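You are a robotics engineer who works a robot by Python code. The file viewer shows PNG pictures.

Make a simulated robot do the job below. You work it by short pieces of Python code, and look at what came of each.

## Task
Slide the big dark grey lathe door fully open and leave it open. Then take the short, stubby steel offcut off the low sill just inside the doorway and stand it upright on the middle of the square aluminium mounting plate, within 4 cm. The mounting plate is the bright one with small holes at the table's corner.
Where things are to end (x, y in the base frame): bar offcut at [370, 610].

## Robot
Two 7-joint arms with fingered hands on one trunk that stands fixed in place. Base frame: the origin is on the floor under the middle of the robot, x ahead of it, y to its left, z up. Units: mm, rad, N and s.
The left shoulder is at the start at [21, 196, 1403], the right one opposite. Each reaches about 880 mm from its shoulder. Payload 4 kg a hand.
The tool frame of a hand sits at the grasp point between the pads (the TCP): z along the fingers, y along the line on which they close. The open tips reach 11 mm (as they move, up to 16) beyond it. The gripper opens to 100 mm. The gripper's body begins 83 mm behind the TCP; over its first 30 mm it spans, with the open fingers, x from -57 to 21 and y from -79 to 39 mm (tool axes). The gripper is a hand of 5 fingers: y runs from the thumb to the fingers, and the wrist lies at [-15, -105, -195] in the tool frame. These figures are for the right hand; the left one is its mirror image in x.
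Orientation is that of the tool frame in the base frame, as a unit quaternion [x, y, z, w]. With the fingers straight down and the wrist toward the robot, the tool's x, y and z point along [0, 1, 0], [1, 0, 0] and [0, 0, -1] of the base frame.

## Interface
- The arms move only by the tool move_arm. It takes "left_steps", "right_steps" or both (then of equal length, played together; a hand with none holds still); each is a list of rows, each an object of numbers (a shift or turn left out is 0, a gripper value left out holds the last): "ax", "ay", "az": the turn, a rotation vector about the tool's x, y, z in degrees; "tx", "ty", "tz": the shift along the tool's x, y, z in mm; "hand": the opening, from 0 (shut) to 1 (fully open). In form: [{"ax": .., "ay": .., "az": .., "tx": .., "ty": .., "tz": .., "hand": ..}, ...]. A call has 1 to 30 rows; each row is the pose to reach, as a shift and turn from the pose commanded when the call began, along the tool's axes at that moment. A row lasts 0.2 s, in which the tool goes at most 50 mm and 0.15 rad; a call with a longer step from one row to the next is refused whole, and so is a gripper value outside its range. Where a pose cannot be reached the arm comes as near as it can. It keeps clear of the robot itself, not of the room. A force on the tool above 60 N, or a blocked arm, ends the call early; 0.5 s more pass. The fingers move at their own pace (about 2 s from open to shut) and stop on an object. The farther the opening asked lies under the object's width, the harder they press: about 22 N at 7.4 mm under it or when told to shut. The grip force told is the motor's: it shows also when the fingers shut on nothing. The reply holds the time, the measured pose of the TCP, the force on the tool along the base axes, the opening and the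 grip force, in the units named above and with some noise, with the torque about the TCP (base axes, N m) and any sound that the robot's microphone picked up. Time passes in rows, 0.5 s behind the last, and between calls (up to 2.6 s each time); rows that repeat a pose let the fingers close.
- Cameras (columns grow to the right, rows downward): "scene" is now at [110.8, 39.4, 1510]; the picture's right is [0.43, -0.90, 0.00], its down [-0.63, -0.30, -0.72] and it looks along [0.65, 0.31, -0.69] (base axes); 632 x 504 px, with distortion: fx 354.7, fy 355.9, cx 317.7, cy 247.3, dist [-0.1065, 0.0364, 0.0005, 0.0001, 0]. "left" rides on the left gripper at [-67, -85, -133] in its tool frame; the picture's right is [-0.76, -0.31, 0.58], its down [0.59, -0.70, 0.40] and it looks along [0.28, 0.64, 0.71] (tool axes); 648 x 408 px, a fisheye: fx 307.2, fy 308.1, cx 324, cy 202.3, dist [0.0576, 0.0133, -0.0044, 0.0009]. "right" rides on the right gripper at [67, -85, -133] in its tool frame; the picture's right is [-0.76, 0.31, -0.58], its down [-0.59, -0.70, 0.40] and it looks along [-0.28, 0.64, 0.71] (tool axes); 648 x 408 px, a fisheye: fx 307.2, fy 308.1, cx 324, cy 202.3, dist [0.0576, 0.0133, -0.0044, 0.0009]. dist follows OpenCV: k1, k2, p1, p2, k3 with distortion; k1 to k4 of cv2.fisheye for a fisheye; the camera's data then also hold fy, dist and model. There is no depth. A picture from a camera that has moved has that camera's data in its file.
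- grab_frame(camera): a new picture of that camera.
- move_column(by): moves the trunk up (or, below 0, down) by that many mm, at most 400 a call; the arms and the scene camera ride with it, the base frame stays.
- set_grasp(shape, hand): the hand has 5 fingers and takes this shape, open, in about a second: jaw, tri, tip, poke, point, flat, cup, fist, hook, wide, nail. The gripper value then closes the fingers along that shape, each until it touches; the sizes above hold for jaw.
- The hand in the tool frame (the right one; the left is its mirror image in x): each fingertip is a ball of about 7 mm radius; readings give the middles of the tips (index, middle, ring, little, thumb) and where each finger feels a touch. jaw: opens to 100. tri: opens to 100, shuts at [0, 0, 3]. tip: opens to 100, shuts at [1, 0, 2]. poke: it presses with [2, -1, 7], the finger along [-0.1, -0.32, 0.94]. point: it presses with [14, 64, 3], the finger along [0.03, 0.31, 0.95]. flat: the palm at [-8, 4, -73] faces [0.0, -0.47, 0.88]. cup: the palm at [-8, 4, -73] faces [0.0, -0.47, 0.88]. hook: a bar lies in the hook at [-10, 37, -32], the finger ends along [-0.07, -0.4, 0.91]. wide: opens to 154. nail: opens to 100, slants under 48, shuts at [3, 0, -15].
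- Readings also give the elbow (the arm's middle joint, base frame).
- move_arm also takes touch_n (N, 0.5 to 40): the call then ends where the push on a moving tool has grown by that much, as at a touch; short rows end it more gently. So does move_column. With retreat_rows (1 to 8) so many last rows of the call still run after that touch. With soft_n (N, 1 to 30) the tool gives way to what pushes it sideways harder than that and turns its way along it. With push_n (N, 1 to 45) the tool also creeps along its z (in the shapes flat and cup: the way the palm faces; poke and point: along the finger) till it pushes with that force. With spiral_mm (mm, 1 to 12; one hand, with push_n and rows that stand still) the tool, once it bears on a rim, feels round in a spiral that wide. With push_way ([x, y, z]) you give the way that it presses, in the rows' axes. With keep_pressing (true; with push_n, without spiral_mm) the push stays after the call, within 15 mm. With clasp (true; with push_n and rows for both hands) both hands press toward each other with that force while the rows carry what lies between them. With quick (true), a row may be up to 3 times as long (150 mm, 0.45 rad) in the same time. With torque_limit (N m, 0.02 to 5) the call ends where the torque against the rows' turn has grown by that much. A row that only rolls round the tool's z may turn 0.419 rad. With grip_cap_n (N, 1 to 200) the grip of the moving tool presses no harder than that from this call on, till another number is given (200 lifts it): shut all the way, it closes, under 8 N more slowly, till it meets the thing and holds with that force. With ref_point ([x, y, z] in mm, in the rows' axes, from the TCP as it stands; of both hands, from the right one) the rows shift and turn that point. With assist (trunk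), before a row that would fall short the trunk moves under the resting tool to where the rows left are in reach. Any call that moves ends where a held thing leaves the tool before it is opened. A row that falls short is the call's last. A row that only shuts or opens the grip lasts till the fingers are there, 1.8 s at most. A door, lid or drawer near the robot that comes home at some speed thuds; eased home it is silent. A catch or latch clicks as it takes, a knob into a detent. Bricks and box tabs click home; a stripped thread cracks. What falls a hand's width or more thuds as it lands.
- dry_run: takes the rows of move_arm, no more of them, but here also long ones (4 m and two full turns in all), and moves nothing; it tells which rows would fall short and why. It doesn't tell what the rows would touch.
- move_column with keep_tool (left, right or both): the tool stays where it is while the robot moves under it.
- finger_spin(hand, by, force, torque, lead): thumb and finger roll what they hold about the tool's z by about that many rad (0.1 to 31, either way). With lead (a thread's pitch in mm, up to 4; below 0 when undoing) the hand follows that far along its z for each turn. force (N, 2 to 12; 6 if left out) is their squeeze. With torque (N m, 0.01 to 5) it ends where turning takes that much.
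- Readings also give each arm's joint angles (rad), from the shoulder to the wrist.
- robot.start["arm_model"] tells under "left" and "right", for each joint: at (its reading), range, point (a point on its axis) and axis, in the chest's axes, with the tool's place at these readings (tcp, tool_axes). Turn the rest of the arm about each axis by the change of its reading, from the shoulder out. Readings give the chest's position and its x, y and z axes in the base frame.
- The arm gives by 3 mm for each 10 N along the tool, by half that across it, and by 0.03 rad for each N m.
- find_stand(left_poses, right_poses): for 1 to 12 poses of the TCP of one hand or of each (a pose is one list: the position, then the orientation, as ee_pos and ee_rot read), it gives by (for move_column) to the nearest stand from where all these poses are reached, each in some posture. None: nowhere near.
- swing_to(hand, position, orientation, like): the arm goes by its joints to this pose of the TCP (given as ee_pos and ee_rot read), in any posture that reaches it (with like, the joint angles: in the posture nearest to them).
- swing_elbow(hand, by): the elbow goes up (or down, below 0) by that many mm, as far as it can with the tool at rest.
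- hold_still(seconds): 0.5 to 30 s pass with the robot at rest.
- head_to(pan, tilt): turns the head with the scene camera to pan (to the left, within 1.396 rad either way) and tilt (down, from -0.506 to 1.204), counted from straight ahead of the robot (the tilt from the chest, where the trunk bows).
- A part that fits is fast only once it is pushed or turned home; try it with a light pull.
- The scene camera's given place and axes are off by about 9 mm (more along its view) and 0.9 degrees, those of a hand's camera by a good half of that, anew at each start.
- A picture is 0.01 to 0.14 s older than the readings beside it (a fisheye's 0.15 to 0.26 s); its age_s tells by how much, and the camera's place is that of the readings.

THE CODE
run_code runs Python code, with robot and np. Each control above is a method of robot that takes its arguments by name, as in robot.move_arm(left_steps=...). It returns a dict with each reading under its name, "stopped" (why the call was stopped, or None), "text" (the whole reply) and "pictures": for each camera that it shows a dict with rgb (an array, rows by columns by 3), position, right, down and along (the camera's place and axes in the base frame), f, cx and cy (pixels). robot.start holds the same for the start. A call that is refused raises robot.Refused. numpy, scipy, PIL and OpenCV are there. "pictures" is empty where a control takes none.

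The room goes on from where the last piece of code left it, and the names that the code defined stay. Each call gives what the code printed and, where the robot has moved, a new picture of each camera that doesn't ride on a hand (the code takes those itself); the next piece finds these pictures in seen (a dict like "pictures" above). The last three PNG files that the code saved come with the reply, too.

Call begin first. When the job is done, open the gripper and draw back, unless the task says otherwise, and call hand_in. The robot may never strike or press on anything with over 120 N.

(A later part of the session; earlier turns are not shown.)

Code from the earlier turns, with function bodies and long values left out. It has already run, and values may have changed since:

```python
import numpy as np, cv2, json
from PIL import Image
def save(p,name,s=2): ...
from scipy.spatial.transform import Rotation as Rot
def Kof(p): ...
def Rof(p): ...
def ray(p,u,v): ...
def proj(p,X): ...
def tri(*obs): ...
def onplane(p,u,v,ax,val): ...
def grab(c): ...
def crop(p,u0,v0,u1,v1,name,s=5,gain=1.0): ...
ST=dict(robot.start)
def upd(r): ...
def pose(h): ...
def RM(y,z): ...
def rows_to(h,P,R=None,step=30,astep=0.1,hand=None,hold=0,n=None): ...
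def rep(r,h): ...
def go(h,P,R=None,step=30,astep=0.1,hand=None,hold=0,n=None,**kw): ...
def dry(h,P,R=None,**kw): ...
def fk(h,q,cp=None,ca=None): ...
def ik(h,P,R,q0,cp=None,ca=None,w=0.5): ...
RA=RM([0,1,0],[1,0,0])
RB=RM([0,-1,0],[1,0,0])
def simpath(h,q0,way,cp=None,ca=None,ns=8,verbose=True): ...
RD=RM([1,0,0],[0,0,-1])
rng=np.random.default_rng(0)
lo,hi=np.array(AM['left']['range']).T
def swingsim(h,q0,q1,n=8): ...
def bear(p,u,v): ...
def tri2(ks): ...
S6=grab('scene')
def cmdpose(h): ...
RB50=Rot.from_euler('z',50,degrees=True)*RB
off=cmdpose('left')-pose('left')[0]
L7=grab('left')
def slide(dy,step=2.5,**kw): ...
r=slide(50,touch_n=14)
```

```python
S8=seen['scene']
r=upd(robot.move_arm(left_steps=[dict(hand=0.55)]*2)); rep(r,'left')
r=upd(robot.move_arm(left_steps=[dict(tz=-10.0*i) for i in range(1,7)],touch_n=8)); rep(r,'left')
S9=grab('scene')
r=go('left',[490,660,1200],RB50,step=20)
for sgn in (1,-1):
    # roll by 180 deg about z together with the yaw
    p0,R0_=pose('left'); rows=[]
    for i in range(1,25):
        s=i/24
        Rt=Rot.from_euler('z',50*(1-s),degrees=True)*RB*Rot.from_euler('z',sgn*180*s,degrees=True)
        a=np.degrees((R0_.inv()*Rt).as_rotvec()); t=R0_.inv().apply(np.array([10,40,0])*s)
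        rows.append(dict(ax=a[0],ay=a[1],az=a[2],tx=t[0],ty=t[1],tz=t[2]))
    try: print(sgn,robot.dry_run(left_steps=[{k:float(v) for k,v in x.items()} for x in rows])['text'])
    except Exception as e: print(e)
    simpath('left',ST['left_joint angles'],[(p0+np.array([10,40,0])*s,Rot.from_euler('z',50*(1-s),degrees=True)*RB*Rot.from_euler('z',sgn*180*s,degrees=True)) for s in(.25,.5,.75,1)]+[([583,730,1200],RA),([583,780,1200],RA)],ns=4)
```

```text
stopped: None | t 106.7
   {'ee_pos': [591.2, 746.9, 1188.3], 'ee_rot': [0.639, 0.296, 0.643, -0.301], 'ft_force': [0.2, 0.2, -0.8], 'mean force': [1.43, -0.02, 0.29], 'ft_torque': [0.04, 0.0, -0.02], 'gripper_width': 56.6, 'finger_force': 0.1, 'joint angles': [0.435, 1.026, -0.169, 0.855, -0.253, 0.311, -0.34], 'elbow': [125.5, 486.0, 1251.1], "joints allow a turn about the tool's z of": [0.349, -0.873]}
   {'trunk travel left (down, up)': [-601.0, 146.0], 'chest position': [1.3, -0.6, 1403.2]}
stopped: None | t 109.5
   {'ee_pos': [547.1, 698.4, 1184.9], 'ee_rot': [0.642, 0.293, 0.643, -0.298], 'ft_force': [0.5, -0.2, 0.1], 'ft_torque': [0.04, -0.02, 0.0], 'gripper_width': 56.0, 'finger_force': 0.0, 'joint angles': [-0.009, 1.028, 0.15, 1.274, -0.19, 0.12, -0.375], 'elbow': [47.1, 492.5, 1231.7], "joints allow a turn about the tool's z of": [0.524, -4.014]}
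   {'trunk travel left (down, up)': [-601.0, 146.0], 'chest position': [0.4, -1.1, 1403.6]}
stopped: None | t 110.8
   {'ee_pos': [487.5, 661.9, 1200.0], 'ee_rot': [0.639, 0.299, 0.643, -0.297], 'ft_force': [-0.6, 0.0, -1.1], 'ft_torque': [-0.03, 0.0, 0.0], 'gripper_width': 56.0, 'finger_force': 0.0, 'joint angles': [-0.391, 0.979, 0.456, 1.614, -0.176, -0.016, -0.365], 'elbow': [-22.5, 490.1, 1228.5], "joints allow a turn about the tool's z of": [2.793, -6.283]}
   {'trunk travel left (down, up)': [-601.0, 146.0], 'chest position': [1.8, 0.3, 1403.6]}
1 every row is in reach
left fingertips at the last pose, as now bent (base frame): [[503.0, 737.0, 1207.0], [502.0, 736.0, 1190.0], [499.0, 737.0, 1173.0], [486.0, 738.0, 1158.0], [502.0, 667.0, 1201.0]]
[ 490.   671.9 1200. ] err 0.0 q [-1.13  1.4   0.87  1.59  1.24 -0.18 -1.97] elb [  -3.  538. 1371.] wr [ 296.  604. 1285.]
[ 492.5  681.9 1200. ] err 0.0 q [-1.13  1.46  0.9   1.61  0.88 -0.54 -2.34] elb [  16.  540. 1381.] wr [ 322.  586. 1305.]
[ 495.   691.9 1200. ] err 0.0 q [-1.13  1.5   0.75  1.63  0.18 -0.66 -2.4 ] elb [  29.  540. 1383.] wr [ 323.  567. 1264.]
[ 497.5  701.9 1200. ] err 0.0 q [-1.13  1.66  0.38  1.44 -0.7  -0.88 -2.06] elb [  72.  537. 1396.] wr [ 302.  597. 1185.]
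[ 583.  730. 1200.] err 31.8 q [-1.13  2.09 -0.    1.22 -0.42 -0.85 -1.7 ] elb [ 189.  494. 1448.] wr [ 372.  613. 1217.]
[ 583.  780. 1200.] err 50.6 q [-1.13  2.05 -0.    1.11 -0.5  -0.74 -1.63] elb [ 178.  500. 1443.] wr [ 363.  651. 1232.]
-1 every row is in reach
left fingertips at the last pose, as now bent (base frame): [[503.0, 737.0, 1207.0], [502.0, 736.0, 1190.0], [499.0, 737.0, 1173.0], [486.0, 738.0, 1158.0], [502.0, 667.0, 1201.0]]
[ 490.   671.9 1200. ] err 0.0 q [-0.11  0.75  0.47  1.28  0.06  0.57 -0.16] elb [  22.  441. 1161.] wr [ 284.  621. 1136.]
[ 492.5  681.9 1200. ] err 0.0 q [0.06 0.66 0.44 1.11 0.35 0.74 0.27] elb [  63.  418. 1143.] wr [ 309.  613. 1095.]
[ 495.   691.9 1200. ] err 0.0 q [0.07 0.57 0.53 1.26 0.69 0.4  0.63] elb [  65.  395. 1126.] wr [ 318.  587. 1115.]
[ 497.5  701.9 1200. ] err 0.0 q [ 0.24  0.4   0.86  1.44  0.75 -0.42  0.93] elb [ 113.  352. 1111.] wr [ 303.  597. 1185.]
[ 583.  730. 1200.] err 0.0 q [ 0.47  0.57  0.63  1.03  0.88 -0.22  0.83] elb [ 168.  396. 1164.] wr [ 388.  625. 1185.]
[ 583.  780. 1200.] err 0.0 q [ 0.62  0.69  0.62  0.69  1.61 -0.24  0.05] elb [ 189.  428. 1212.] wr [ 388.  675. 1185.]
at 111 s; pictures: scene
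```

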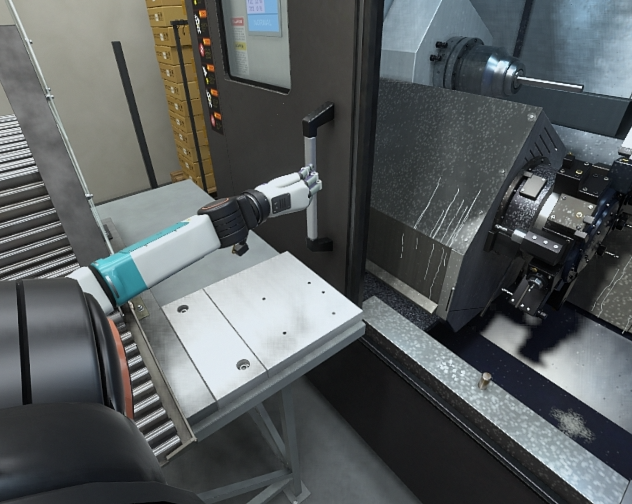

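```python
p0,R0_=pose('left'); rows=[]
for i in range(1,29):
    s=i/28
    Rt=Rot.from_euler('z',50*(1-s),degrees=True)*RB*Rot.from_euler('z',-179.9*s,degrees=True)
    a=np.degrees((R0_.inv()*Rt).as_rotvec()); t=R0_.inv().apply(np.array([10*s,40*s,35*min(1,3*s)]))
    rows.append({k:float(v) for k,v in dict(ax=a[0],ay=a[1],az=a[2],tx=t[0],ty=t[1],tz=t[2]).items()})
d=robot.dry_run(left_steps=rows); print(d['text'])
if 'every row is in reach' in d['text']:
    r=upd(robot.move_arm(left_steps=rows)); rep(r,'left')
    r=go('left',[515,728,1220],RA,hand=0.8,hold=2)
    L8=grab('left'); save(L8,'a.png')
```

```text
every row is in reach
left fingertips at the last pose, as now bent (base frame): [[503.0, 737.0, 1242.0], [502.0, 736.0, 1225.0], [499.0, 737.0, 1208.0], [486.0, 738.0, 1193.0], [502.0, 667.0, 1236.0]]
stopped: None | t 116.9
   {'ee_pos': [498.7, 702.1, 1235.1], 'ee_rot': [-0.001, 0.709, -0.001, 0.705], 'ft_force': [0.9, 0.6, 0.4], 'ft_torque': [-0.02, 0.04, -0.01], 'gripper_width': 56.0, 'finger_force': 0.0, 'joint angles': [0.387, 0.344, 0.976, 1.51, 0.681, -0.595, 0.834], 'elbow': [154.3, 336.8, 1117.5], "joints allow a turn about the tool's z of": [0.349, -2.618]}
   {'trunk travel left (down, up)': [-601.0, 146.0], 'chest position': [2.9, -1.1, 1403.2]}
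stopped: None | t 118.2
   {'ee_pos': [516.8, 726.7, 1220.3], 'ee_rot': [0.0, 0.708, 0.0, 0.706], 'ft_force': [-0.8, 0.2, 0.9], 'mean force': [-0.13, 0.21, 0.35], 'ft_torque': [-0.01, -0.01, -0.01], 'gripper_width': 78.9, 'finger_force': 0.0, 'joint angles': [0.405, 0.428, 0.929, 1.33, 0.792, -0.494, 0.752], 'elbow': [153.2, 361.4, 1132.7], "joints allow a turn about the tool's z of": [0.175, -2.094]}
   {'trunk travel left (down, up)': [-601.0, 146.0], 'chest position': [1.7, 0.1, 1403.2]}
at 118 s; pictures: scene, a.png
```

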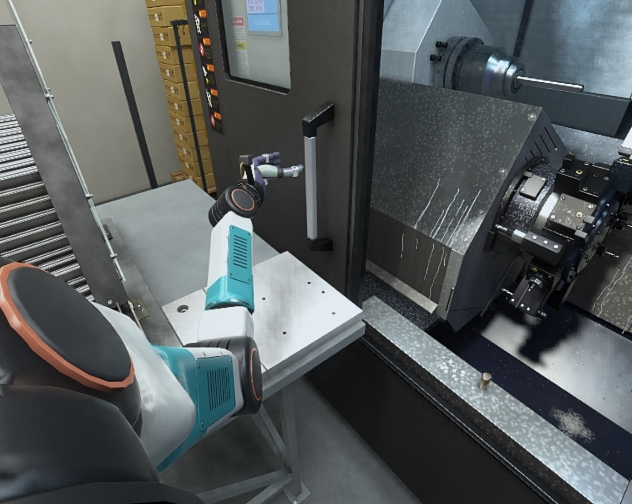

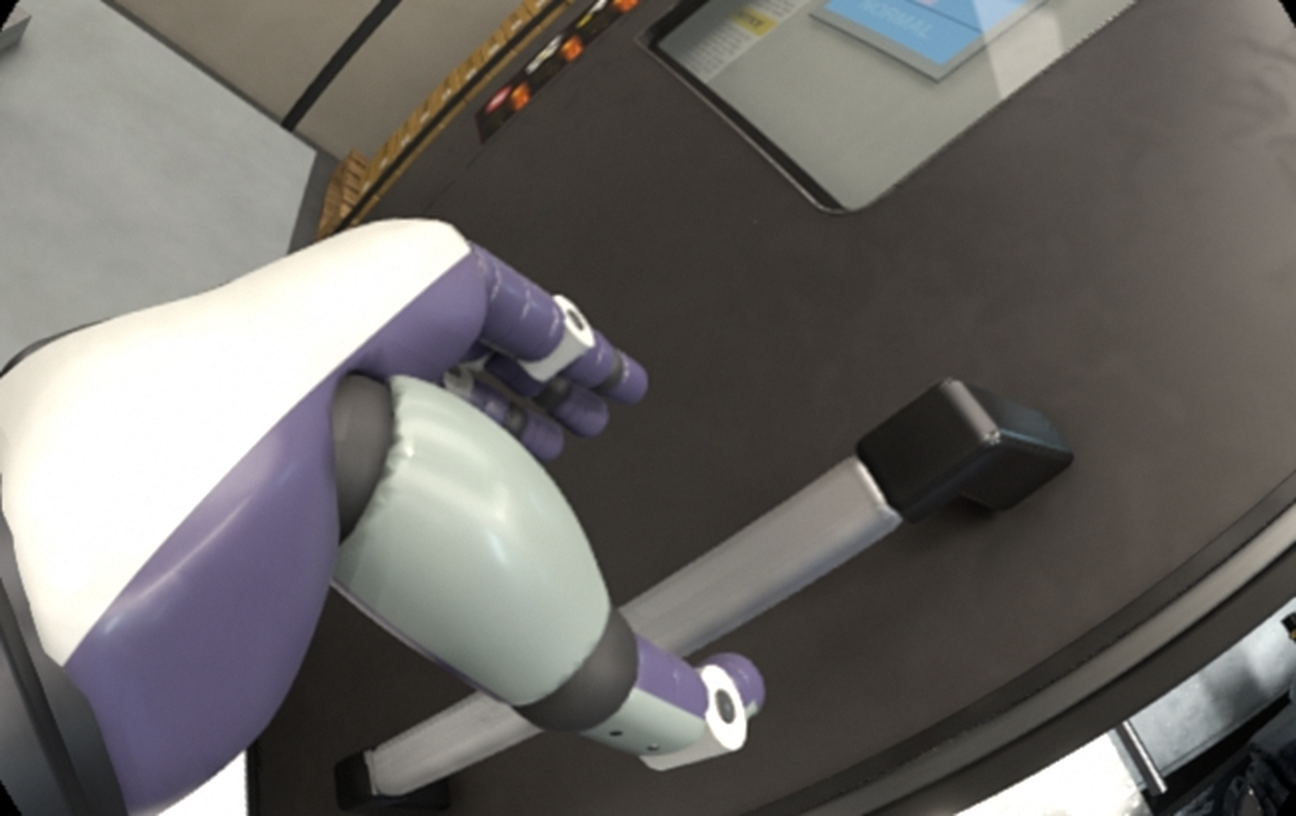

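```python
(o,a),(o,b)=bear(L8,380,259),bear(L8,396,292); yb=o[1]+np.tan((a+b)/2)*(582-o[0]); print(o,np.degrees([a,b]),yb)
if abs(yb-730)<15:
    r=go('left',[584,730,1210],RA,step=8,touch_n=6)
    if not r['stopped']:
        r=upd(robot.move_arm(left_steps=[dict(hand=0.0)]*2)); rep(r,'left')
L9=grab('left'); save(L9,'a.png')
```

```text
[382.1 643.3] [26.91 20.03] 730.0971470618275
stopped: None | t 121.3
   {'ee_pos': [582.7, 732.2, 1210.0], 'ee_rot': [0.0, 0.705, 0.001, 0.709], 'ft_force': [0.3, 0.2, 0.2], 'ft_torque': [0.01, 0.01, 0.05], 'gripper_width': 78.9, 'finger_force': 0.0, 'joint angles': [0.546, 0.499, 0.775, 1.042, 0.897, -0.312, 0.634], 'elbow': [189.5, 379.5, 1164.6], "joints allow a turn about the tool's z of": [0.0, -1.745]}
   {'trunk travel left (down, up)': [-601.0, 146.0], 'chest position': [1.8, 0.2, 1403.2]}
stopped: None | t 124.5
   {'ee_pos': [582.1, 733.1, 1211.3], 'ee_rot': [0.001, 0.705, 0.004, 0.709], 'ft_force': [1.1, 3.6, -0.1], 'mean force': [0.14, 0.98, 0.04], 'ft_torque': [0.21, 0.08, -0.01], 'gripper_width': 18.5, 'finger_force': 22.0, 'touch': [[-6.0, 11.5, 4.4], [11.1, 11.1, 3.9], [26.2, 11.0, 0.7], [43.3, 11.2, -8.7], [-0.4, -15.7, 2.3]], 'joint angles': [0.545, 0.499, 0.773, 1.047, 0.897, -0.311, 0.63], 'elbow': [189.5, 379.5, 1164.6], "joints allow a turn about the tool's z of": [0.0, -1.745]}
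   {'trunk travel left (down, up)': [-601.0, 146.0], 'chest position': [1.9, 0.7, 1404.3]}
at 125 s; pictures: scene, a.png
```

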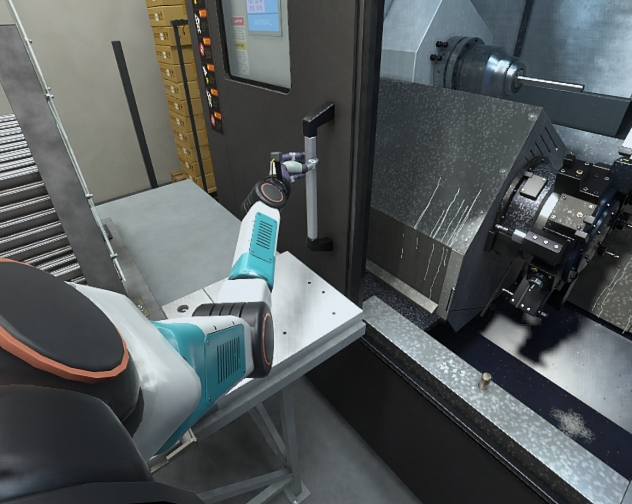

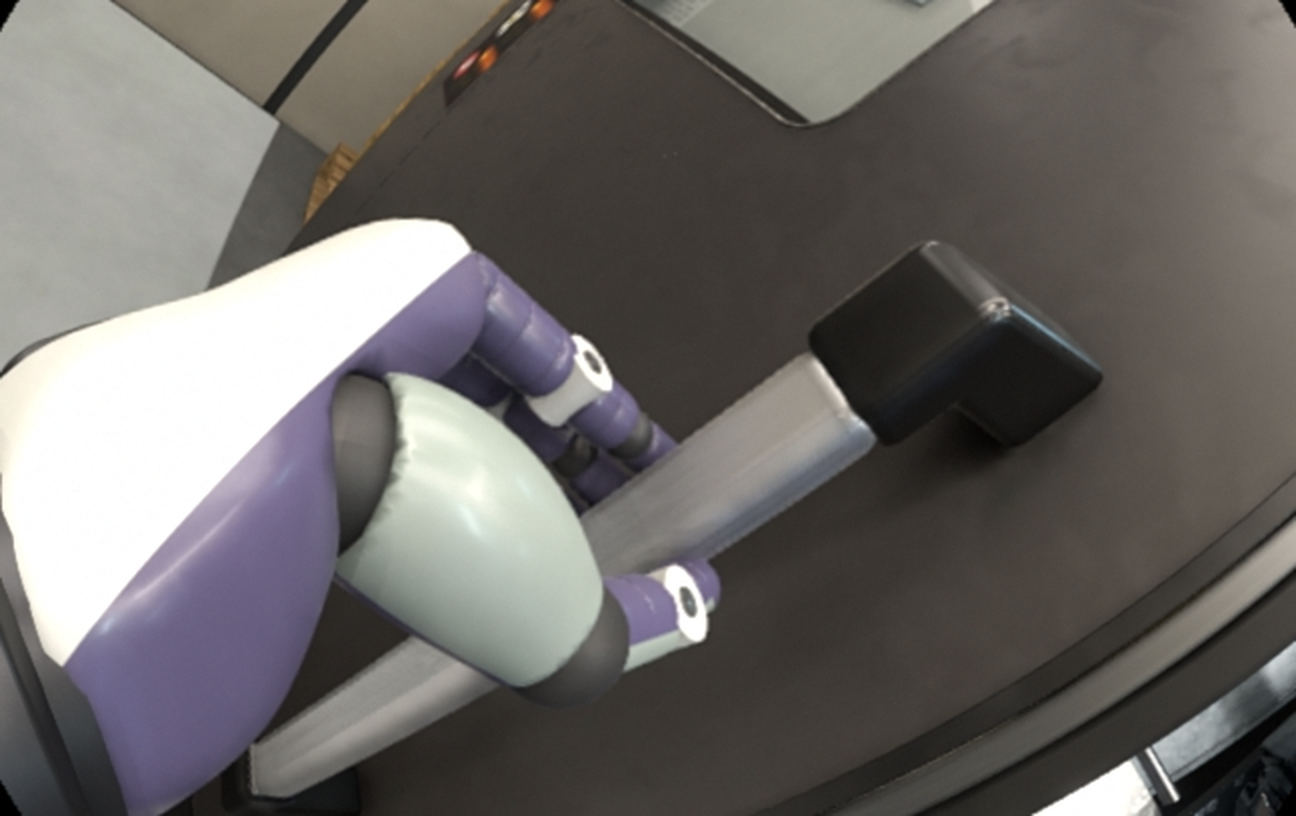

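```python
def bary(r):
    t=r.get('left_touch'); p_,R_=pose('left')
    return [None if x is None else round(float((p_+R_.apply(x))[1]),1) for x in t] if t else None
print(bary(r))
r=slide(25,step=1.5,touch_n=26); print(bary(r))
```

```text
[744.6, 744.3, 744.3, 744.6, 717.4]
stopped: stopped in row 17 (left hand): the force on the tool changed by as much as was asked; the commanded pose now lies on the row's line, as far along as the tool got | t 128.5
   {'ee_pos': [582.8, 741.3, 1209.8], 'ee_rot': [0.01, 0.704, -0.01, 0.71], 'ft_force': [-4.4, -13.8, 5.1], 'ft_torque': [-0.06, 0.0, -0.12], 'gripper_width': 14.9, 'finger_force': 21.7, 'touch': [[-5.2, 3.1, 2.0], [10.8, 2.5, 1.2], None, None, [-1.0, -23.7, 3.4]], 'joint angles': [0.532, 0.583, 0.691, 0.953, 1.108, -0.286, 0.536], 'elbow': [179.6, 401.6, 1176.8], "joints allow a turn about the tool's z of": [0.0, -1.571]}
   {'trunk travel left (down, up)': [-600.0, 146.0], 'chest position': [0.5, -2.6, 1403.3], 'stopped in row 17 (left hand)': "the force on the tool changed by as much as was asked; the commanded pose now lies on the row's line, as far along as the tool got"}
[744.3, 743.8, None, None, 717.5]
at 129 s; pictures: scene
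```

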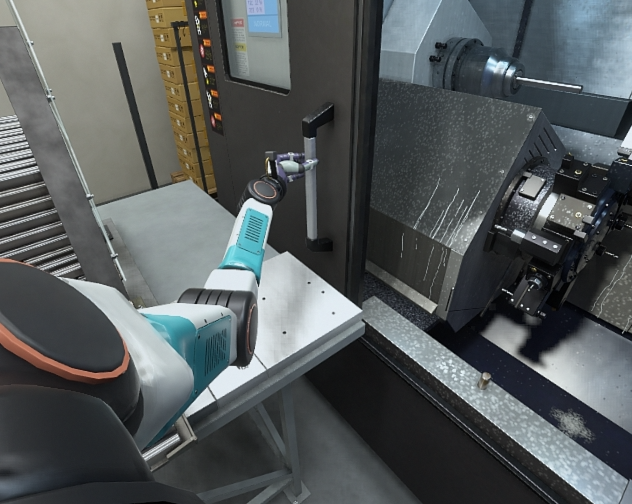

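```python
r=slide(20,step=1.0,touch_n=18); print(bary(r))
print('rail end',onplane(S6,203,135,0,625),onplane(S6,208,137,0,640),'door left edge then',onplane(S6,212,137,0,638))
```

```text
stopped: stopped in row 16 (left hand): the force on the tool changed by as much as was asked; the commanded pose now lies on the row's line, as far along as the tool got | t 132.2
   {'ee_pos': [582.7, 744.3, 1208.8], 'ee_rot': [0.019, 0.705, -0.022, 0.709], 'ft_force': [-8.0, -19.1, 5.2], 'ft_torque': [-0.04, -0.03, -0.18], 'gripper_width': 12.1, 'finger_force': 21.7, 'touch': [[-6.7, 0.3, 2.4], [11.2, 0.2, 0.7], None, None, [-2.0, -27.0, 2.9]], 'joint angles': [0.532, 0.623, 0.651, 0.899, 1.26, -0.291, 0.433], 'elbow': [174.6, 410.5, 1183.0], "joints allow a turn about the tool's z of": [0.0, 0.0]}
   {'trunk travel left (down, up)': [-600.0, 146.0], 'chest position': [0.7, -3.4, 1403.5], 'stopped in row 16 (left hand)': "the force on the tool changed by as much as was asked; the commanded pose now lies on the row's line, as far along as the tool got"}
[744.5, 744.4, None, None, 717.2]
rail end [ 625.  1526.4 2063.7] [ 640.  1507.7 2053. ] door left edge then [ 638.  1458.  2039.9]
at 132 s; pictures: scene
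```

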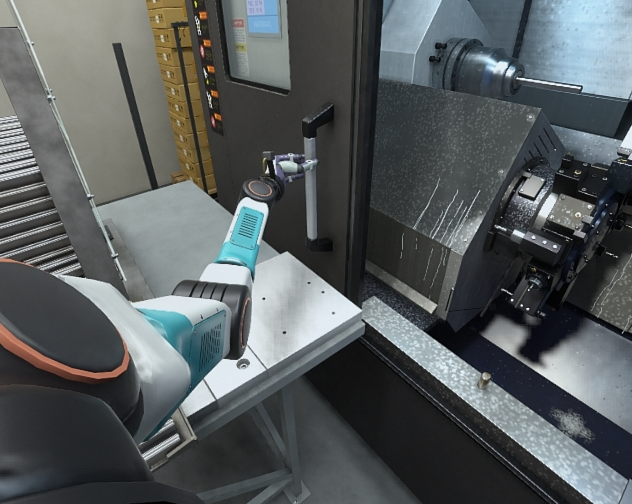

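```python
r=upd(robot.move_arm(left_steps=[dict(hand=0.85)]*2)); rep(r,'left')
print(cmdpose('left'))
r=upd(robot.move_arm(left_steps=[dict(tz=-10.0*i,ty=-1.5*i) for i in range(1,9)],touch_n=6)); rep(r,'left')
S10=grab('scene')
upd(robot.head_to(pan=0.3,tilt=0.85)); S11=grab('scene'); save(S11,'a.png')
```

```text
stopped: None | t 134.8
   {'ee_pos': [584.8, 748.2, 1205.8], 'ee_rot': [0.018, 0.705, -0.022, 0.708], 'ft_force': [0.1, -0.1, -0.2], 'mean force': [-1.23, -3.25, 1.25], 'ft_torque': [0.0, -0.01, -0.01], 'gripper_width': 87.1, 'finger_force': 0.1, 'joint angles': [0.532, 0.623, 0.651, 0.897, 1.269, -0.29, 0.422], 'elbow': [174.6, 410.5, 1183.0], "joints allow a turn about the tool's z of": [0.0, 0.0]}
   {'trunk travel left (down, up)': [-600.0, 146.0], 'chest position': [1.9, -0.6, 1403.6]}
[ 585.2   750.87 1205.41]
stopped: None | t 138.5
   {'ee_pos': [504.1, 742.2, 1204.9], 'ee_rot': [0.015, 0.706, -0.02, 0.708], 'ft_force': [-0.1, 0.0, 0.2], 'ft_torque': [0.0, 0.0, -0.06], 'gripper_width': 86.1, 'finger_force': 0.1, 'joint angles': [0.281, 0.548, 0.84, 1.237, 1.061, -0.414, 0.698], 'elbow': [118.3, 395.4, 1139.6], "joints allow a turn about the tool's z of": [0.0, -1.92]}
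   {'trunk travel left (down, up)': [-600.0, 146.0], 'chest position': [1.8, -0.6, 1403.6]}
at 140 s; pictures: scene, a.png
```

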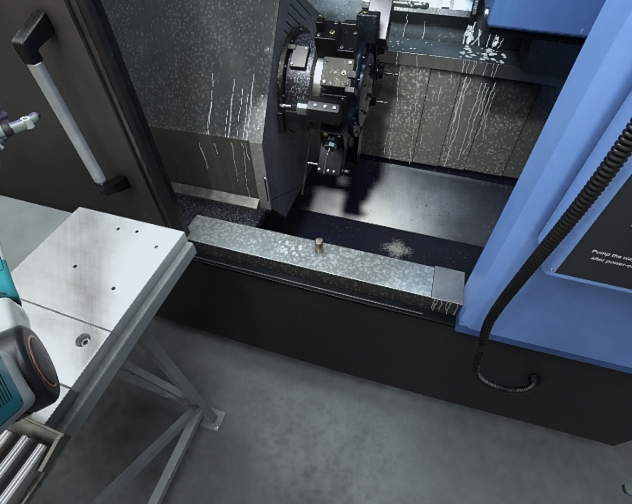

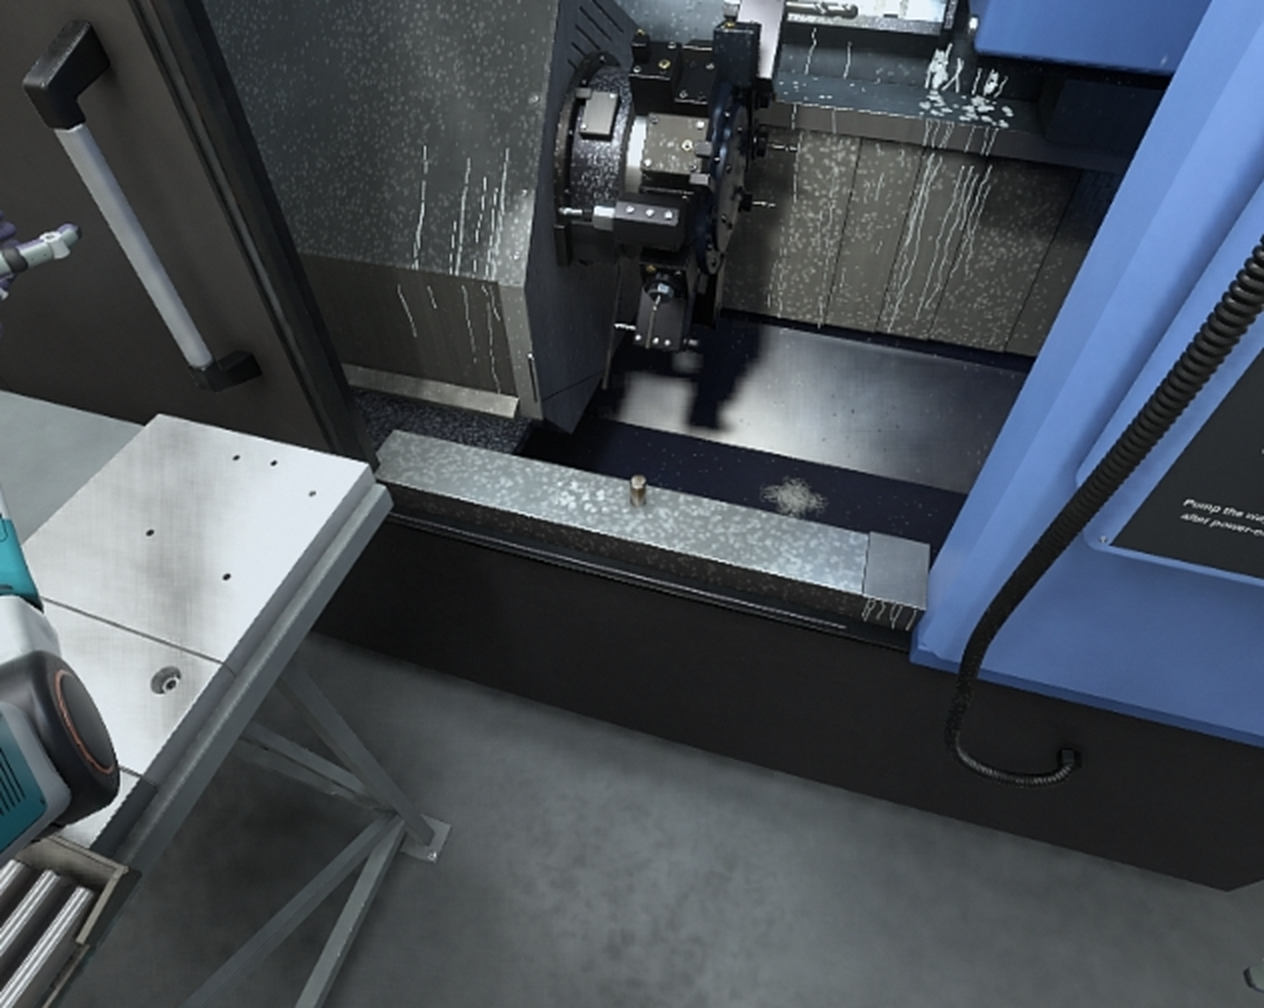

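```python
crop(S11,290,220,350,270,'a.png',16)
crop(S10,270,80,400,260,'b.png',4); crop(S9,270,80,400,260,'c.png',4)
for z in (740,770,800):
    print(z,'base',onplane(S11,319.5,249,2,z),'front edge',onplane(S11,310,266.5,2,z),onplane(S11,462,305,2,z),'back edge',onplane(S11,340,247,2,z),onplane(S11,197,215,2,z))
for z in (780,):
  for tilt in (0,20,40):
    Rr=Rot.from_euler('y',-tilt,degrees=True)*RD
    print(tilt,robot.find_stand(left_poses=[[750,240,z]+list(Rr.as_quat()),[750,240,z+80]+list(Rr.as_quat())])['text'])
```

```text
740 base [747. 218. 740.] front edge [678.8 224.3 740. ] [ 674.3 -184.6  740. ] back edge [771.6 164.1 740. ] [767.9 629.1 740. ]
770 base [721.9 210.5 770. ] front edge [656.4 216.5 770. ] [ 652.2 -176.3  770. ] back edge [745.7 158.7 770. ] [742.  605.4 770. ]
800 base [696.9 202.9 800. ] front edge [634.1 208.7 800. ] [ 630. -168.  800.] back edge [719.7 153.2 800. ] [716.2 581.6 800. ]
0 by: -500.0
20 by: -400.0
40 by: -400.0
at 140 s; pictures: scene, a.png, b.png, c.png
```

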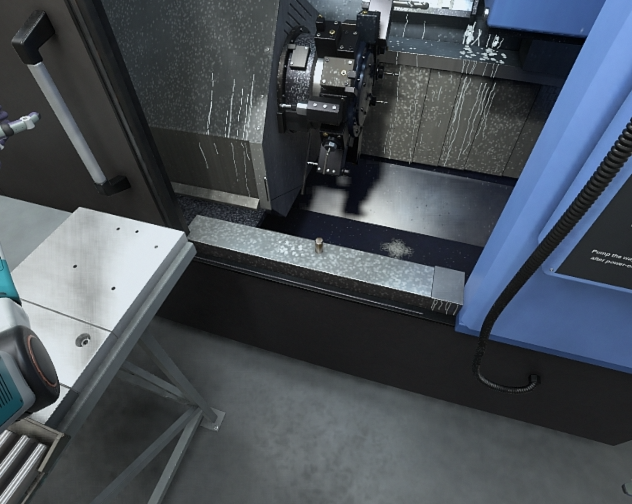

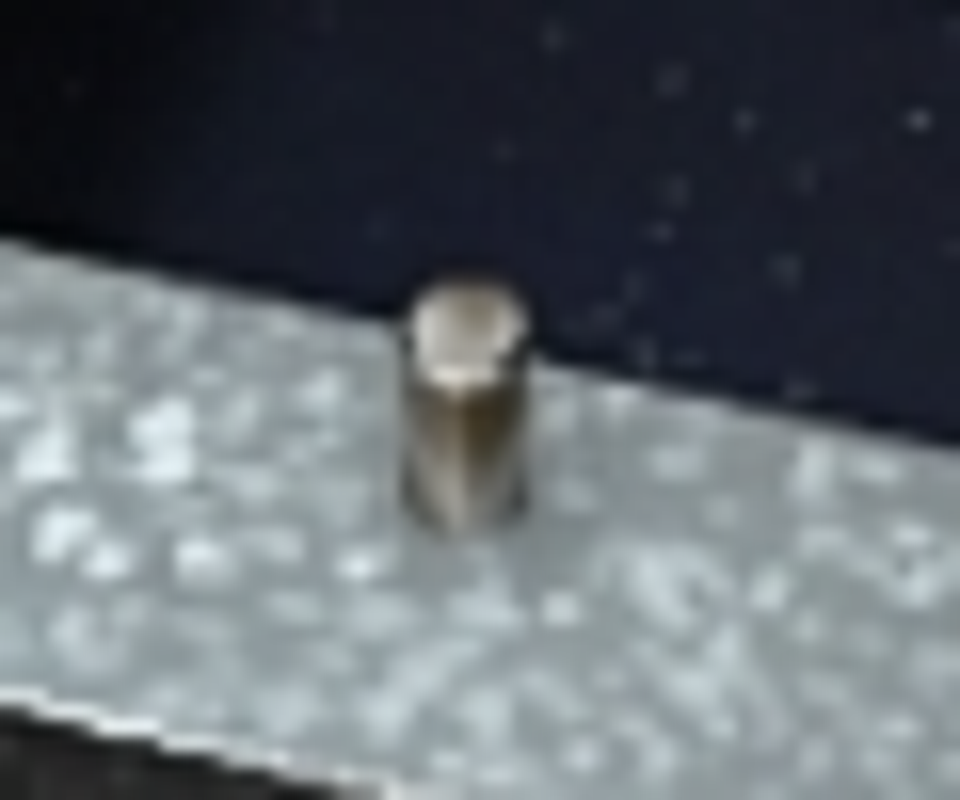

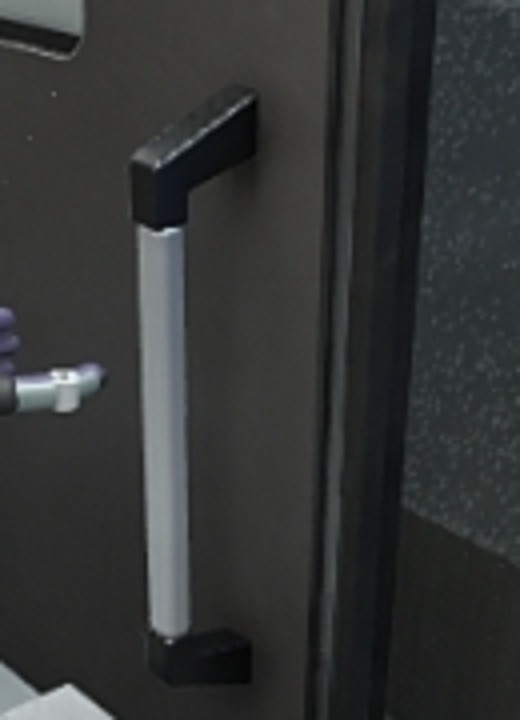

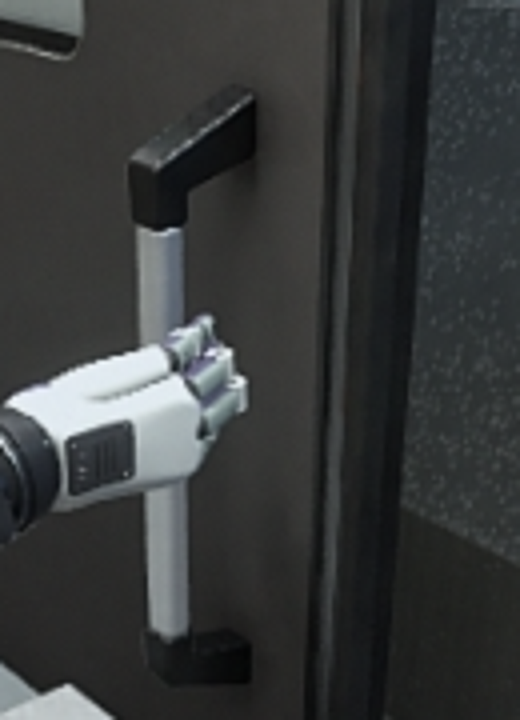

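```python
q=simpath('left',ST['left_joint angles'],[([500,450,1200],RA),([520,230,1060],RD),([560,200,1000],RD)])
dry('left',[500,450,1200],RA)
dry('left',[520,230,1080],RD)
print('pick postures, guessed chest')
for pit,cx in ((0,0),(15,100),(25,180)):
  ca=Rot.from_euler('y',pit,degrees=True).as_matrix().T; cp=[cx,0,950]
  sols=[]
  for k in range(16):
    q,e=ik('left',np.array([745,217,765]),RD,rng.uniform(lo,hi),cp,ca)
    if e<1: sols.append((min((q-lo).min(),(hi-q).min()),q))
  sols.sort(key=lambda s:-s[0])
  for m,q in sols[:4]: print(pit,'%.2f'%m,q,fk('left',q,cp,ca)[2][3].round())
```

```text
[ 500.  450. 1200.] err 0.0 q [ 0.28 -0.36  0.84  2.08  0.31 -0.52  0.85] elb [ 130.   96. 1092.] wr [ 305.  345. 1185.]
[ 520.  230. 1060.] err 0.0 q [ 0.29  0.29 -0.07  1.94  0.24 -1.55  0.17] elb [ 143.  292. 1096.] wr [ 415.  245. 1255.]
[ 560.  200. 1000.] err 0.0 q [ 0.33  0.22 -0.15  1.7   0.16 -1.35  0.18] elb [ 157.  265. 1095.] wr [ 455.  215. 1195.]
every row is in reach
left fingertips at the last pose, as now bent (base frame): [[504.0, 499.0, 1206.0], [506.0, 500.0, 1189.0], [503.0, 501.0, 1173.0], [484.0, 499.0, 1157.0], [505.0, 401.0, 1200.0]]
every row is in reach
left fingertips at the last pose, as now bent (base frame): [[571.0, 225.0, 1077.0], [572.0, 242.0, 1075.0], [573.0, 258.0, 1078.0], [571.0, 274.0, 1097.0], [473.0, 231.0, 1077.0]]
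pick postures, guessed chest
0 0.72 [ 1.27  0.36 -0.74  0.89  0.68 -1.28  0.29] [340. 297. 875.]
0 0.69 [ 1.23  0.31 -0.6   0.89  0.57 -1.32  0.23] [341. 286. 865.]
0 0.63 [ 1.19  0.23 -0.38  0.89  0.39 -1.37  0.14] [342. 263. 851.]
0 0.50 [ 1.79  0.44 -2.07  0.89  1.67 -0.8   0.51] [ 337.  318. 1005.]
15 0.59 [ 1.63  0.76 -1.21  1.51 -2.16  1.28 -2.41] [384. 412. 901.]
15 0.58 [ 2.13  0.75 -1.99  1.51 -1.84  0.92 -2.23] [ 381.  409. 1014.]
15 0.56 [ 2.14  0.74 -2.01  1.51 -1.83  0.91 -2.23] [ 381.  408. 1016.]
15 0.49 [ 2.18  0.73 -2.07  1.51  1.34 -0.87  0.93] [ 381.  405. 1026.]
25 0.65 [ 2.02  0.96 -1.54  1.86  1.07 -1.22  0.98] [419. 460. 947.]
25 0.48 [ 1.5   0.83 -0.84  1.86  0.85 -1.53  0.76] [425. 434. 840.]
25 0.34 [-0.73  2.23  1.1   1.86  1.18 -1.    1.1 ] [ 416.  451. 1020.]
25 0.33 [-0.82  2.21  1.21  1.86 -1.98  1.05 -2.07] [ 417.  455. 1002.]
at 140 s; pictures: scene
```

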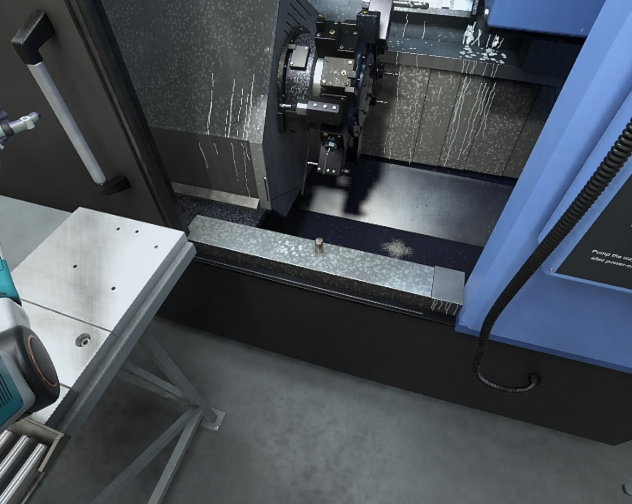

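```python
r=go('left',[500,520,1200],RA)
d=dry('left',[560,200,1060],RD)
if 'every row' in d['text']:
    r=go('left',[560,200,1060],RD,step=25,astep=0.09)
    L10=grab('left'); save(L10,'a.png')
```

```text
stopped: None | t 142.0
   {'ee_pos': [501.6, 519.4, 1199.5], 'ee_rot': [-0.002, 0.707, 0.003, 0.707], 'ft_force': [0.0, -0.7, 0.3], 'ft_torque': [-0.03, -0.01, 0.04], 'gripper_width': 86.1, 'finger_force': 0.0, 'joint angles': [0.223, -0.101, 0.813, 1.96, 0.276, -0.517, 1.098], 'elbow': [116.5, 185.3, 1070.6], "joints allow a turn about the tool's z of": [5.236, -2.443]}
   {'trunk travel left (down, up)': [-600.0, 146.0], 'chest position': [2.1, -0.8, 1403.3]}
every row is in reach
left fingertips at the last pose, as now bent (base frame): [[608.0, 195.0, 1058.0], [608.0, 212.0, 1056.0], [609.0, 228.0, 1059.0], [607.0, 244.0, 1078.0], [509.0, 201.0, 1058.0]]
stopped: None | t 147.2
   {'ee_pos': [557.3, 198.7, 1058.7], 'ee_rot': [0.709, 0.705, 0.001, -0.003], 'ft_force': [0.1, 0.1, -0.1], 'ft_torque': [0.02, 0.0, 0.0], 'gripper_width': 86.1, 'finger_force': 0.1, 'joint angles': [0.496, 0.522, -0.454, 1.808, 0.391, -1.431, 0.508], 'elbow': [190.9, 354.7, 1144.9], "joints allow a turn about the tool's z of": [3.316, -3.142]}
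   {'trunk travel left (down, up)': [-600.0, 146.0], 'chest position': [1.9, -0.7, 1403.7]}
at 147 s; pictures: scene, a.png
```

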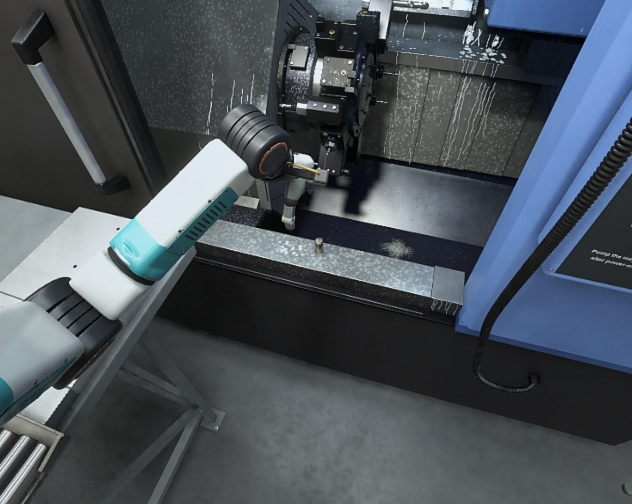

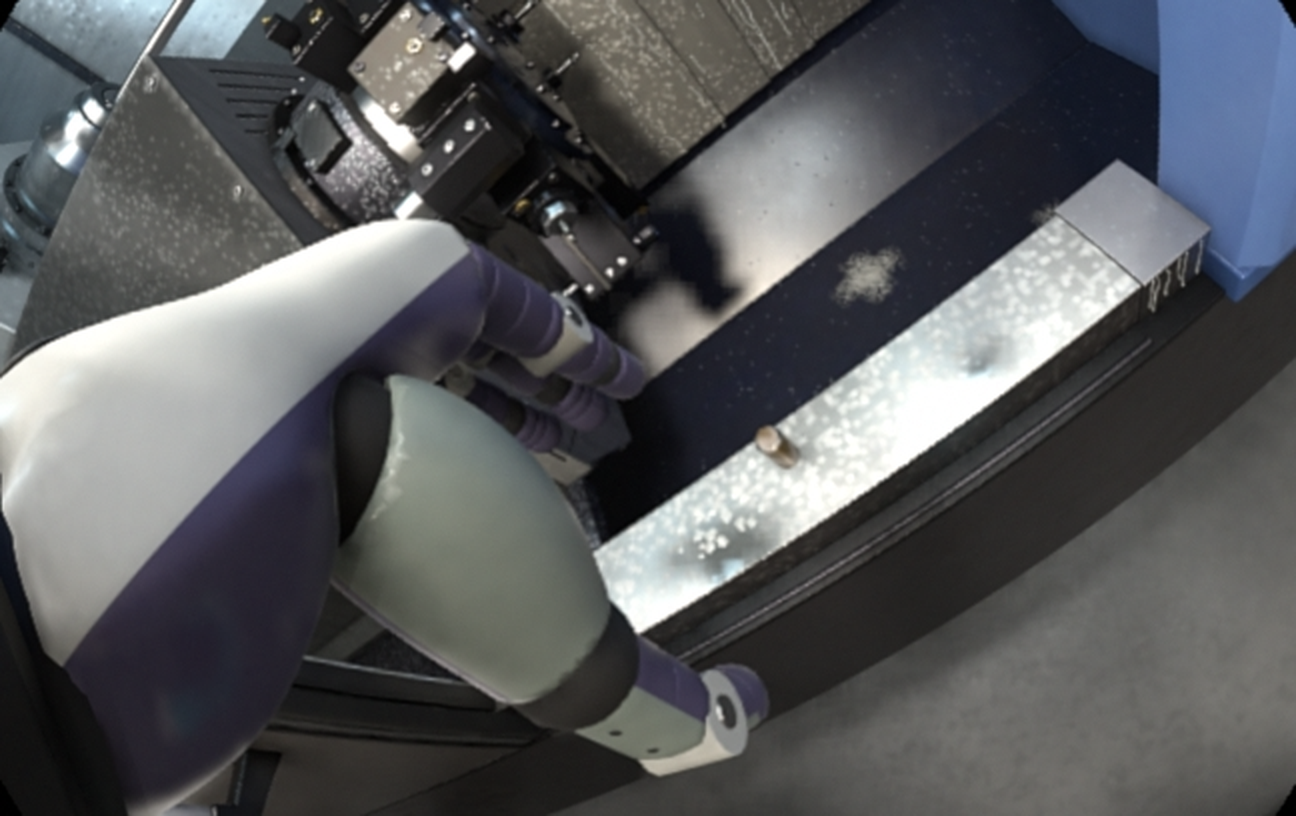

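```python
print('top',tri((S11,319.2,240.5),(L10,384,219)))
print('sill fr',tri((S11,462,305),(L10,605,115)))
print('sill br',tri((S11,464.5,272),(L10,558.5,80)))
print('tool holder',tri((S11,334,107),(L10,235,63)))
print('tool holder2',tri((S11,334,171),(L10,311,130)))
print('housing screw',tri((S11,267,49.5),(L10,119,95)))
print('housing corner',tri((S11,286,216),(L10,316,221)))
r=upd(robot.swing_elbow(hand='left',by=-50)); rep(r,'left')
r=upd(robot.move_column(by=-150)); rep(r,'left'); print(r['chest axes'],r['right_ee_pos'],r['right_elbow'])
```

```text
top (array([710.9, 207.8, 816.8]), [0.3, 0.3])
sill fr (array([ 664.9, -178.8,  741.2]), [8.1, 8.1])
sill br (array([ 770.9, -180.6,  743.3]), [9.4, 9.4])
tool holder (array([1050.7,  261.9, 1011.8]), [6.5, 6.5])
tool holder2 (array([1128.8,  276.8,  721.4]), [6.4, 6.4])
housing screw (array([1096.3,  476.8, 1139.9]), [7.3, 7.3])
housing corner (array([927.7, 391.6, 651.7]), [4.0, 4.0])
stopped: None | t 148.4
   {'ee_pos': [557.6, 199.8, 1059.7], 'ee_rot': [0.709, 0.705, -0.001, -0.002], 'ft_force': [-0.5, 0.1, 0.0], 'ft_torque': [-0.03, 0.02, 0.02], 'gripper_width': 86.1, 'finger_force': 0.0, 'joint angles': [0.394, 0.215, -0.136, 1.808, 0.173, -1.525, 0.176], 'elbow': [178.4, 267.7, 1104.3]}
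   {'trunk travel left (down, up)': [-600.0, 146.0], 'chest position': [1.9, -0.3, 1403.6]}
stopped: None | t 150.8
   {'ee_pos': [558.0, 200.6, 911.2], 'ee_rot': [0.709, 0.705, 0.0, -0.002], 'ft_force': [1.5, 0.1, -1.0], 'ft_torque': [-0.04, 0.0, -0.01], 'gripper_width': 86.1, 'finger_force': 0.1, 'joint angles': [0.41, 0.246, -0.152, 1.841, 0.192, -1.534, 0.204], 'elbow': [180.0, 274.9, 956.5]}
   {'trunk travel left (down, up)': [-450.0, 296.0], 'chest position': [11.1, -0.3, 1254.5]}
[[0.9994, 0.0001, -0.0359], [-0.0001, 1.0, 0.0001], [0.0359, -0.0001, 0.9994]] [268.8, -422.6, 800.8] [87.5, -523.5, 1172.2]
at 151 s; pictures: scene
```

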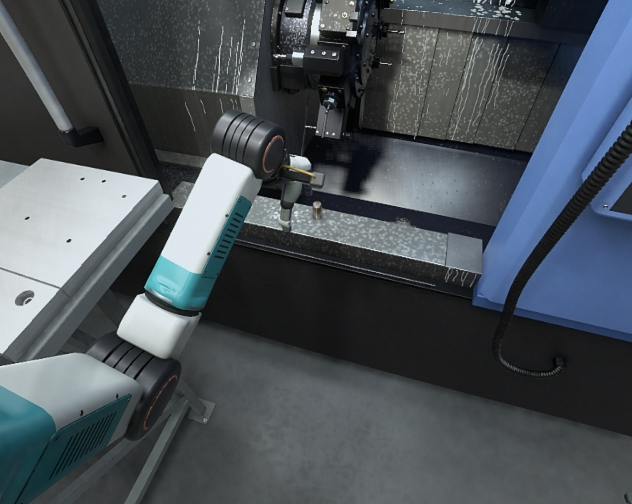

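```python
S12=seen['scene']; L11=grab('left')
r=go('left',[620,200,910],RD,step=20)
r=upd(robot.move_column(by=-130,keep_tool='left')); rep(r,'left'); print(r['chest axes'],r['right_ee_pos'],r['right_elbow'])
L12=grab('left'); save(L12,'a.png')
```

```text
stopped: None | t 151.9
   {'ee_pos': [620.6, 200.4, 908.9], 'ee_rot': [0.706, 0.709, -0.001, 0.001], 'ft_force': [0.5, 1.0, 0.0], 'ft_torque': [0.03, 0.03, -0.01], 'gripper_width': 86.1, 'finger_force': 0.1, 'joint angles': [0.564, 0.213, -0.171, 1.587, 0.188, -1.435, 0.178], 'elbow': [227.1, 261.1, 980.9], "joints allow a turn about the tool's z of": [1.92, -2.094]}
   {'trunk travel left (down, up)': [-450.0, 296.0], 'chest position': [11.3, -0.3, 1254.4]}
stopped: None | t 154.6
   {'ee_pos': [620.5, 202.0, 910.1], 'ee_rot': [0.706, 0.708, -0.001, 0.003], 'ft_force': [-1.2, 0.4, -0.6], 'ft_torque': [-0.03, 0.03, 0.02], 'gripper_width': 86.1, 'finger_force': 0.1, 'joint angles': [0.805, 0.225, -0.143, 1.782, 0.234, -1.792, 0.194], 'elbow': [291.4, 267.9, 884.4]}
   {'trunk travel left (down, up)': [-320.0, 426.0], 'chest position': [32.0, -0.6, 1124.6]}
[[0.9944, 0.0001, -0.106], [-0.0001, 1.0, 0.0001], [0.106, -0.0001, 0.9944]] [269.9, -422.1, 671.1] [85.5, -529.6, 1036.3]
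at 155 s; pictures: scene, a.png
```

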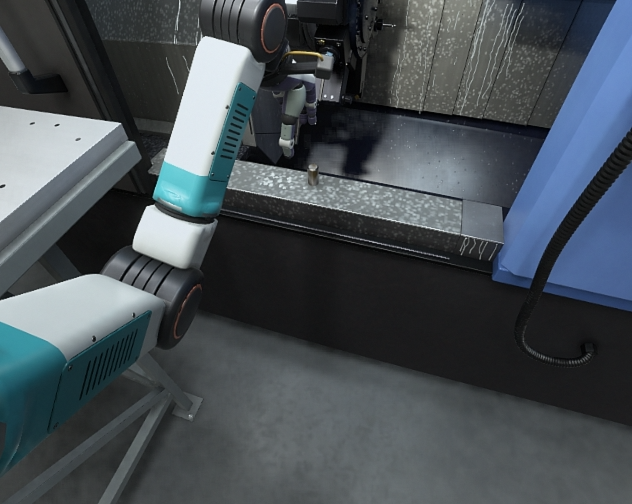

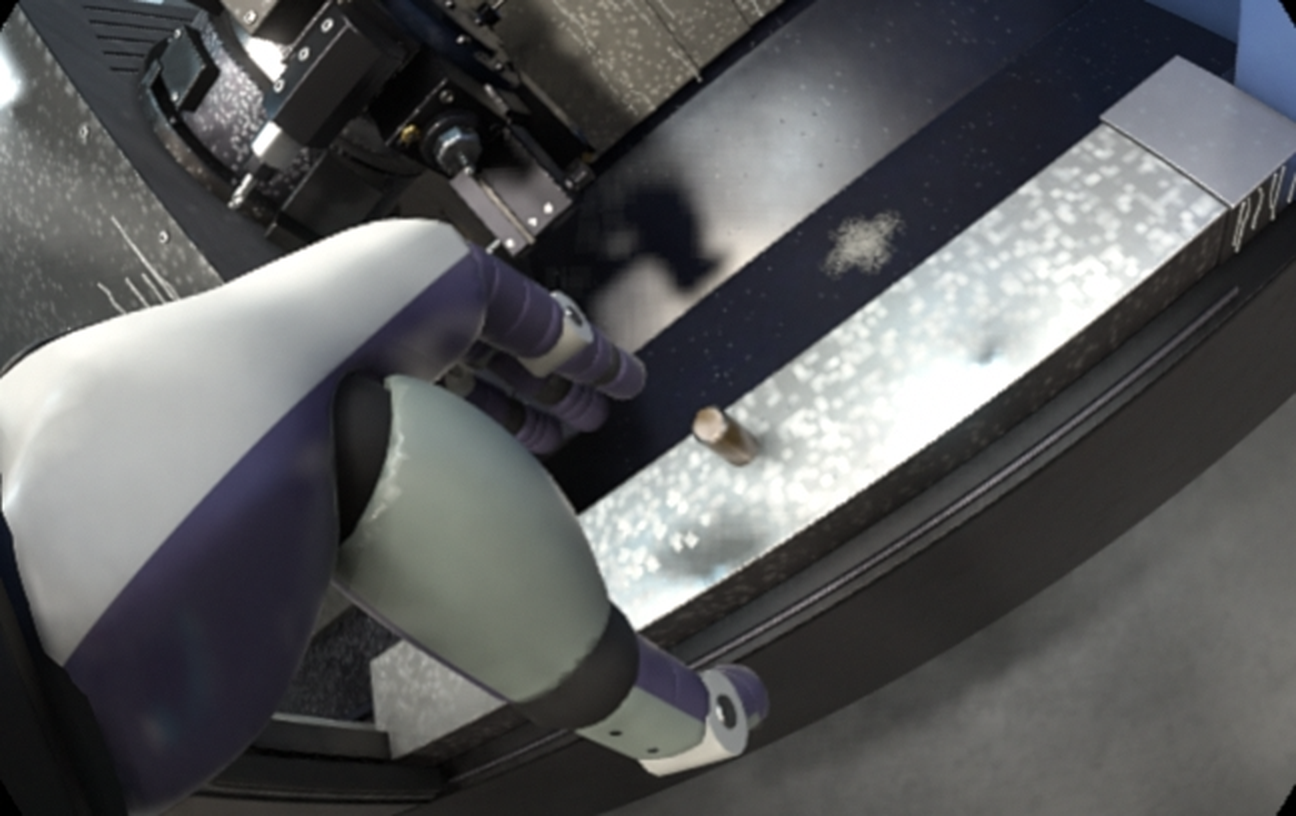

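```python
S13=seen['scene']
def cr(p,u,v,w=20,s=16):
    u0,v0=int(u)-w,int(v)-w
    return np.array(Image.fromarray(p['rgb'][v0:v0+2*w,u0:u0+2*w]).resize((2*w*s,2*w*s),Image.BICUBIC)),(u0,v0)
ims=[cr(S12,317,210,20,10),cr(S13,313,175,20,10),cr(L10,388,222,20,10),cr(L12,362,218,20,10)]
print([i[1] for i in ims]); Image.fromarray(np.hstack([i[0] for i in ims])).save('a.png')
dry('left',[735,212,850],RD); dry('left',[735,212,775],RD)
```

```text
[(297, 190), (293, 155), (368, 202), (342, 198)]
every row is in reach
left fingertips at the last pose, as now bent (base frame): [[784.0, 205.0, 847.0], [784.0, 222.0, 845.0], [785.0, 238.0, 848.0], [783.0, 254.0, 867.0], [685.0, 211.0, 846.0]]
every row is in reach
left fingertips at the last pose, as now bent (base frame): [[783.0, 205.0, 772.0], [783.0, 222.0, 770.0], [784.0, 238.0, 773.0], [782.0, 254.0, 792.0], [684.0, 211.0, 771.0]]
at 155 s; pictures: scene, a.png
```

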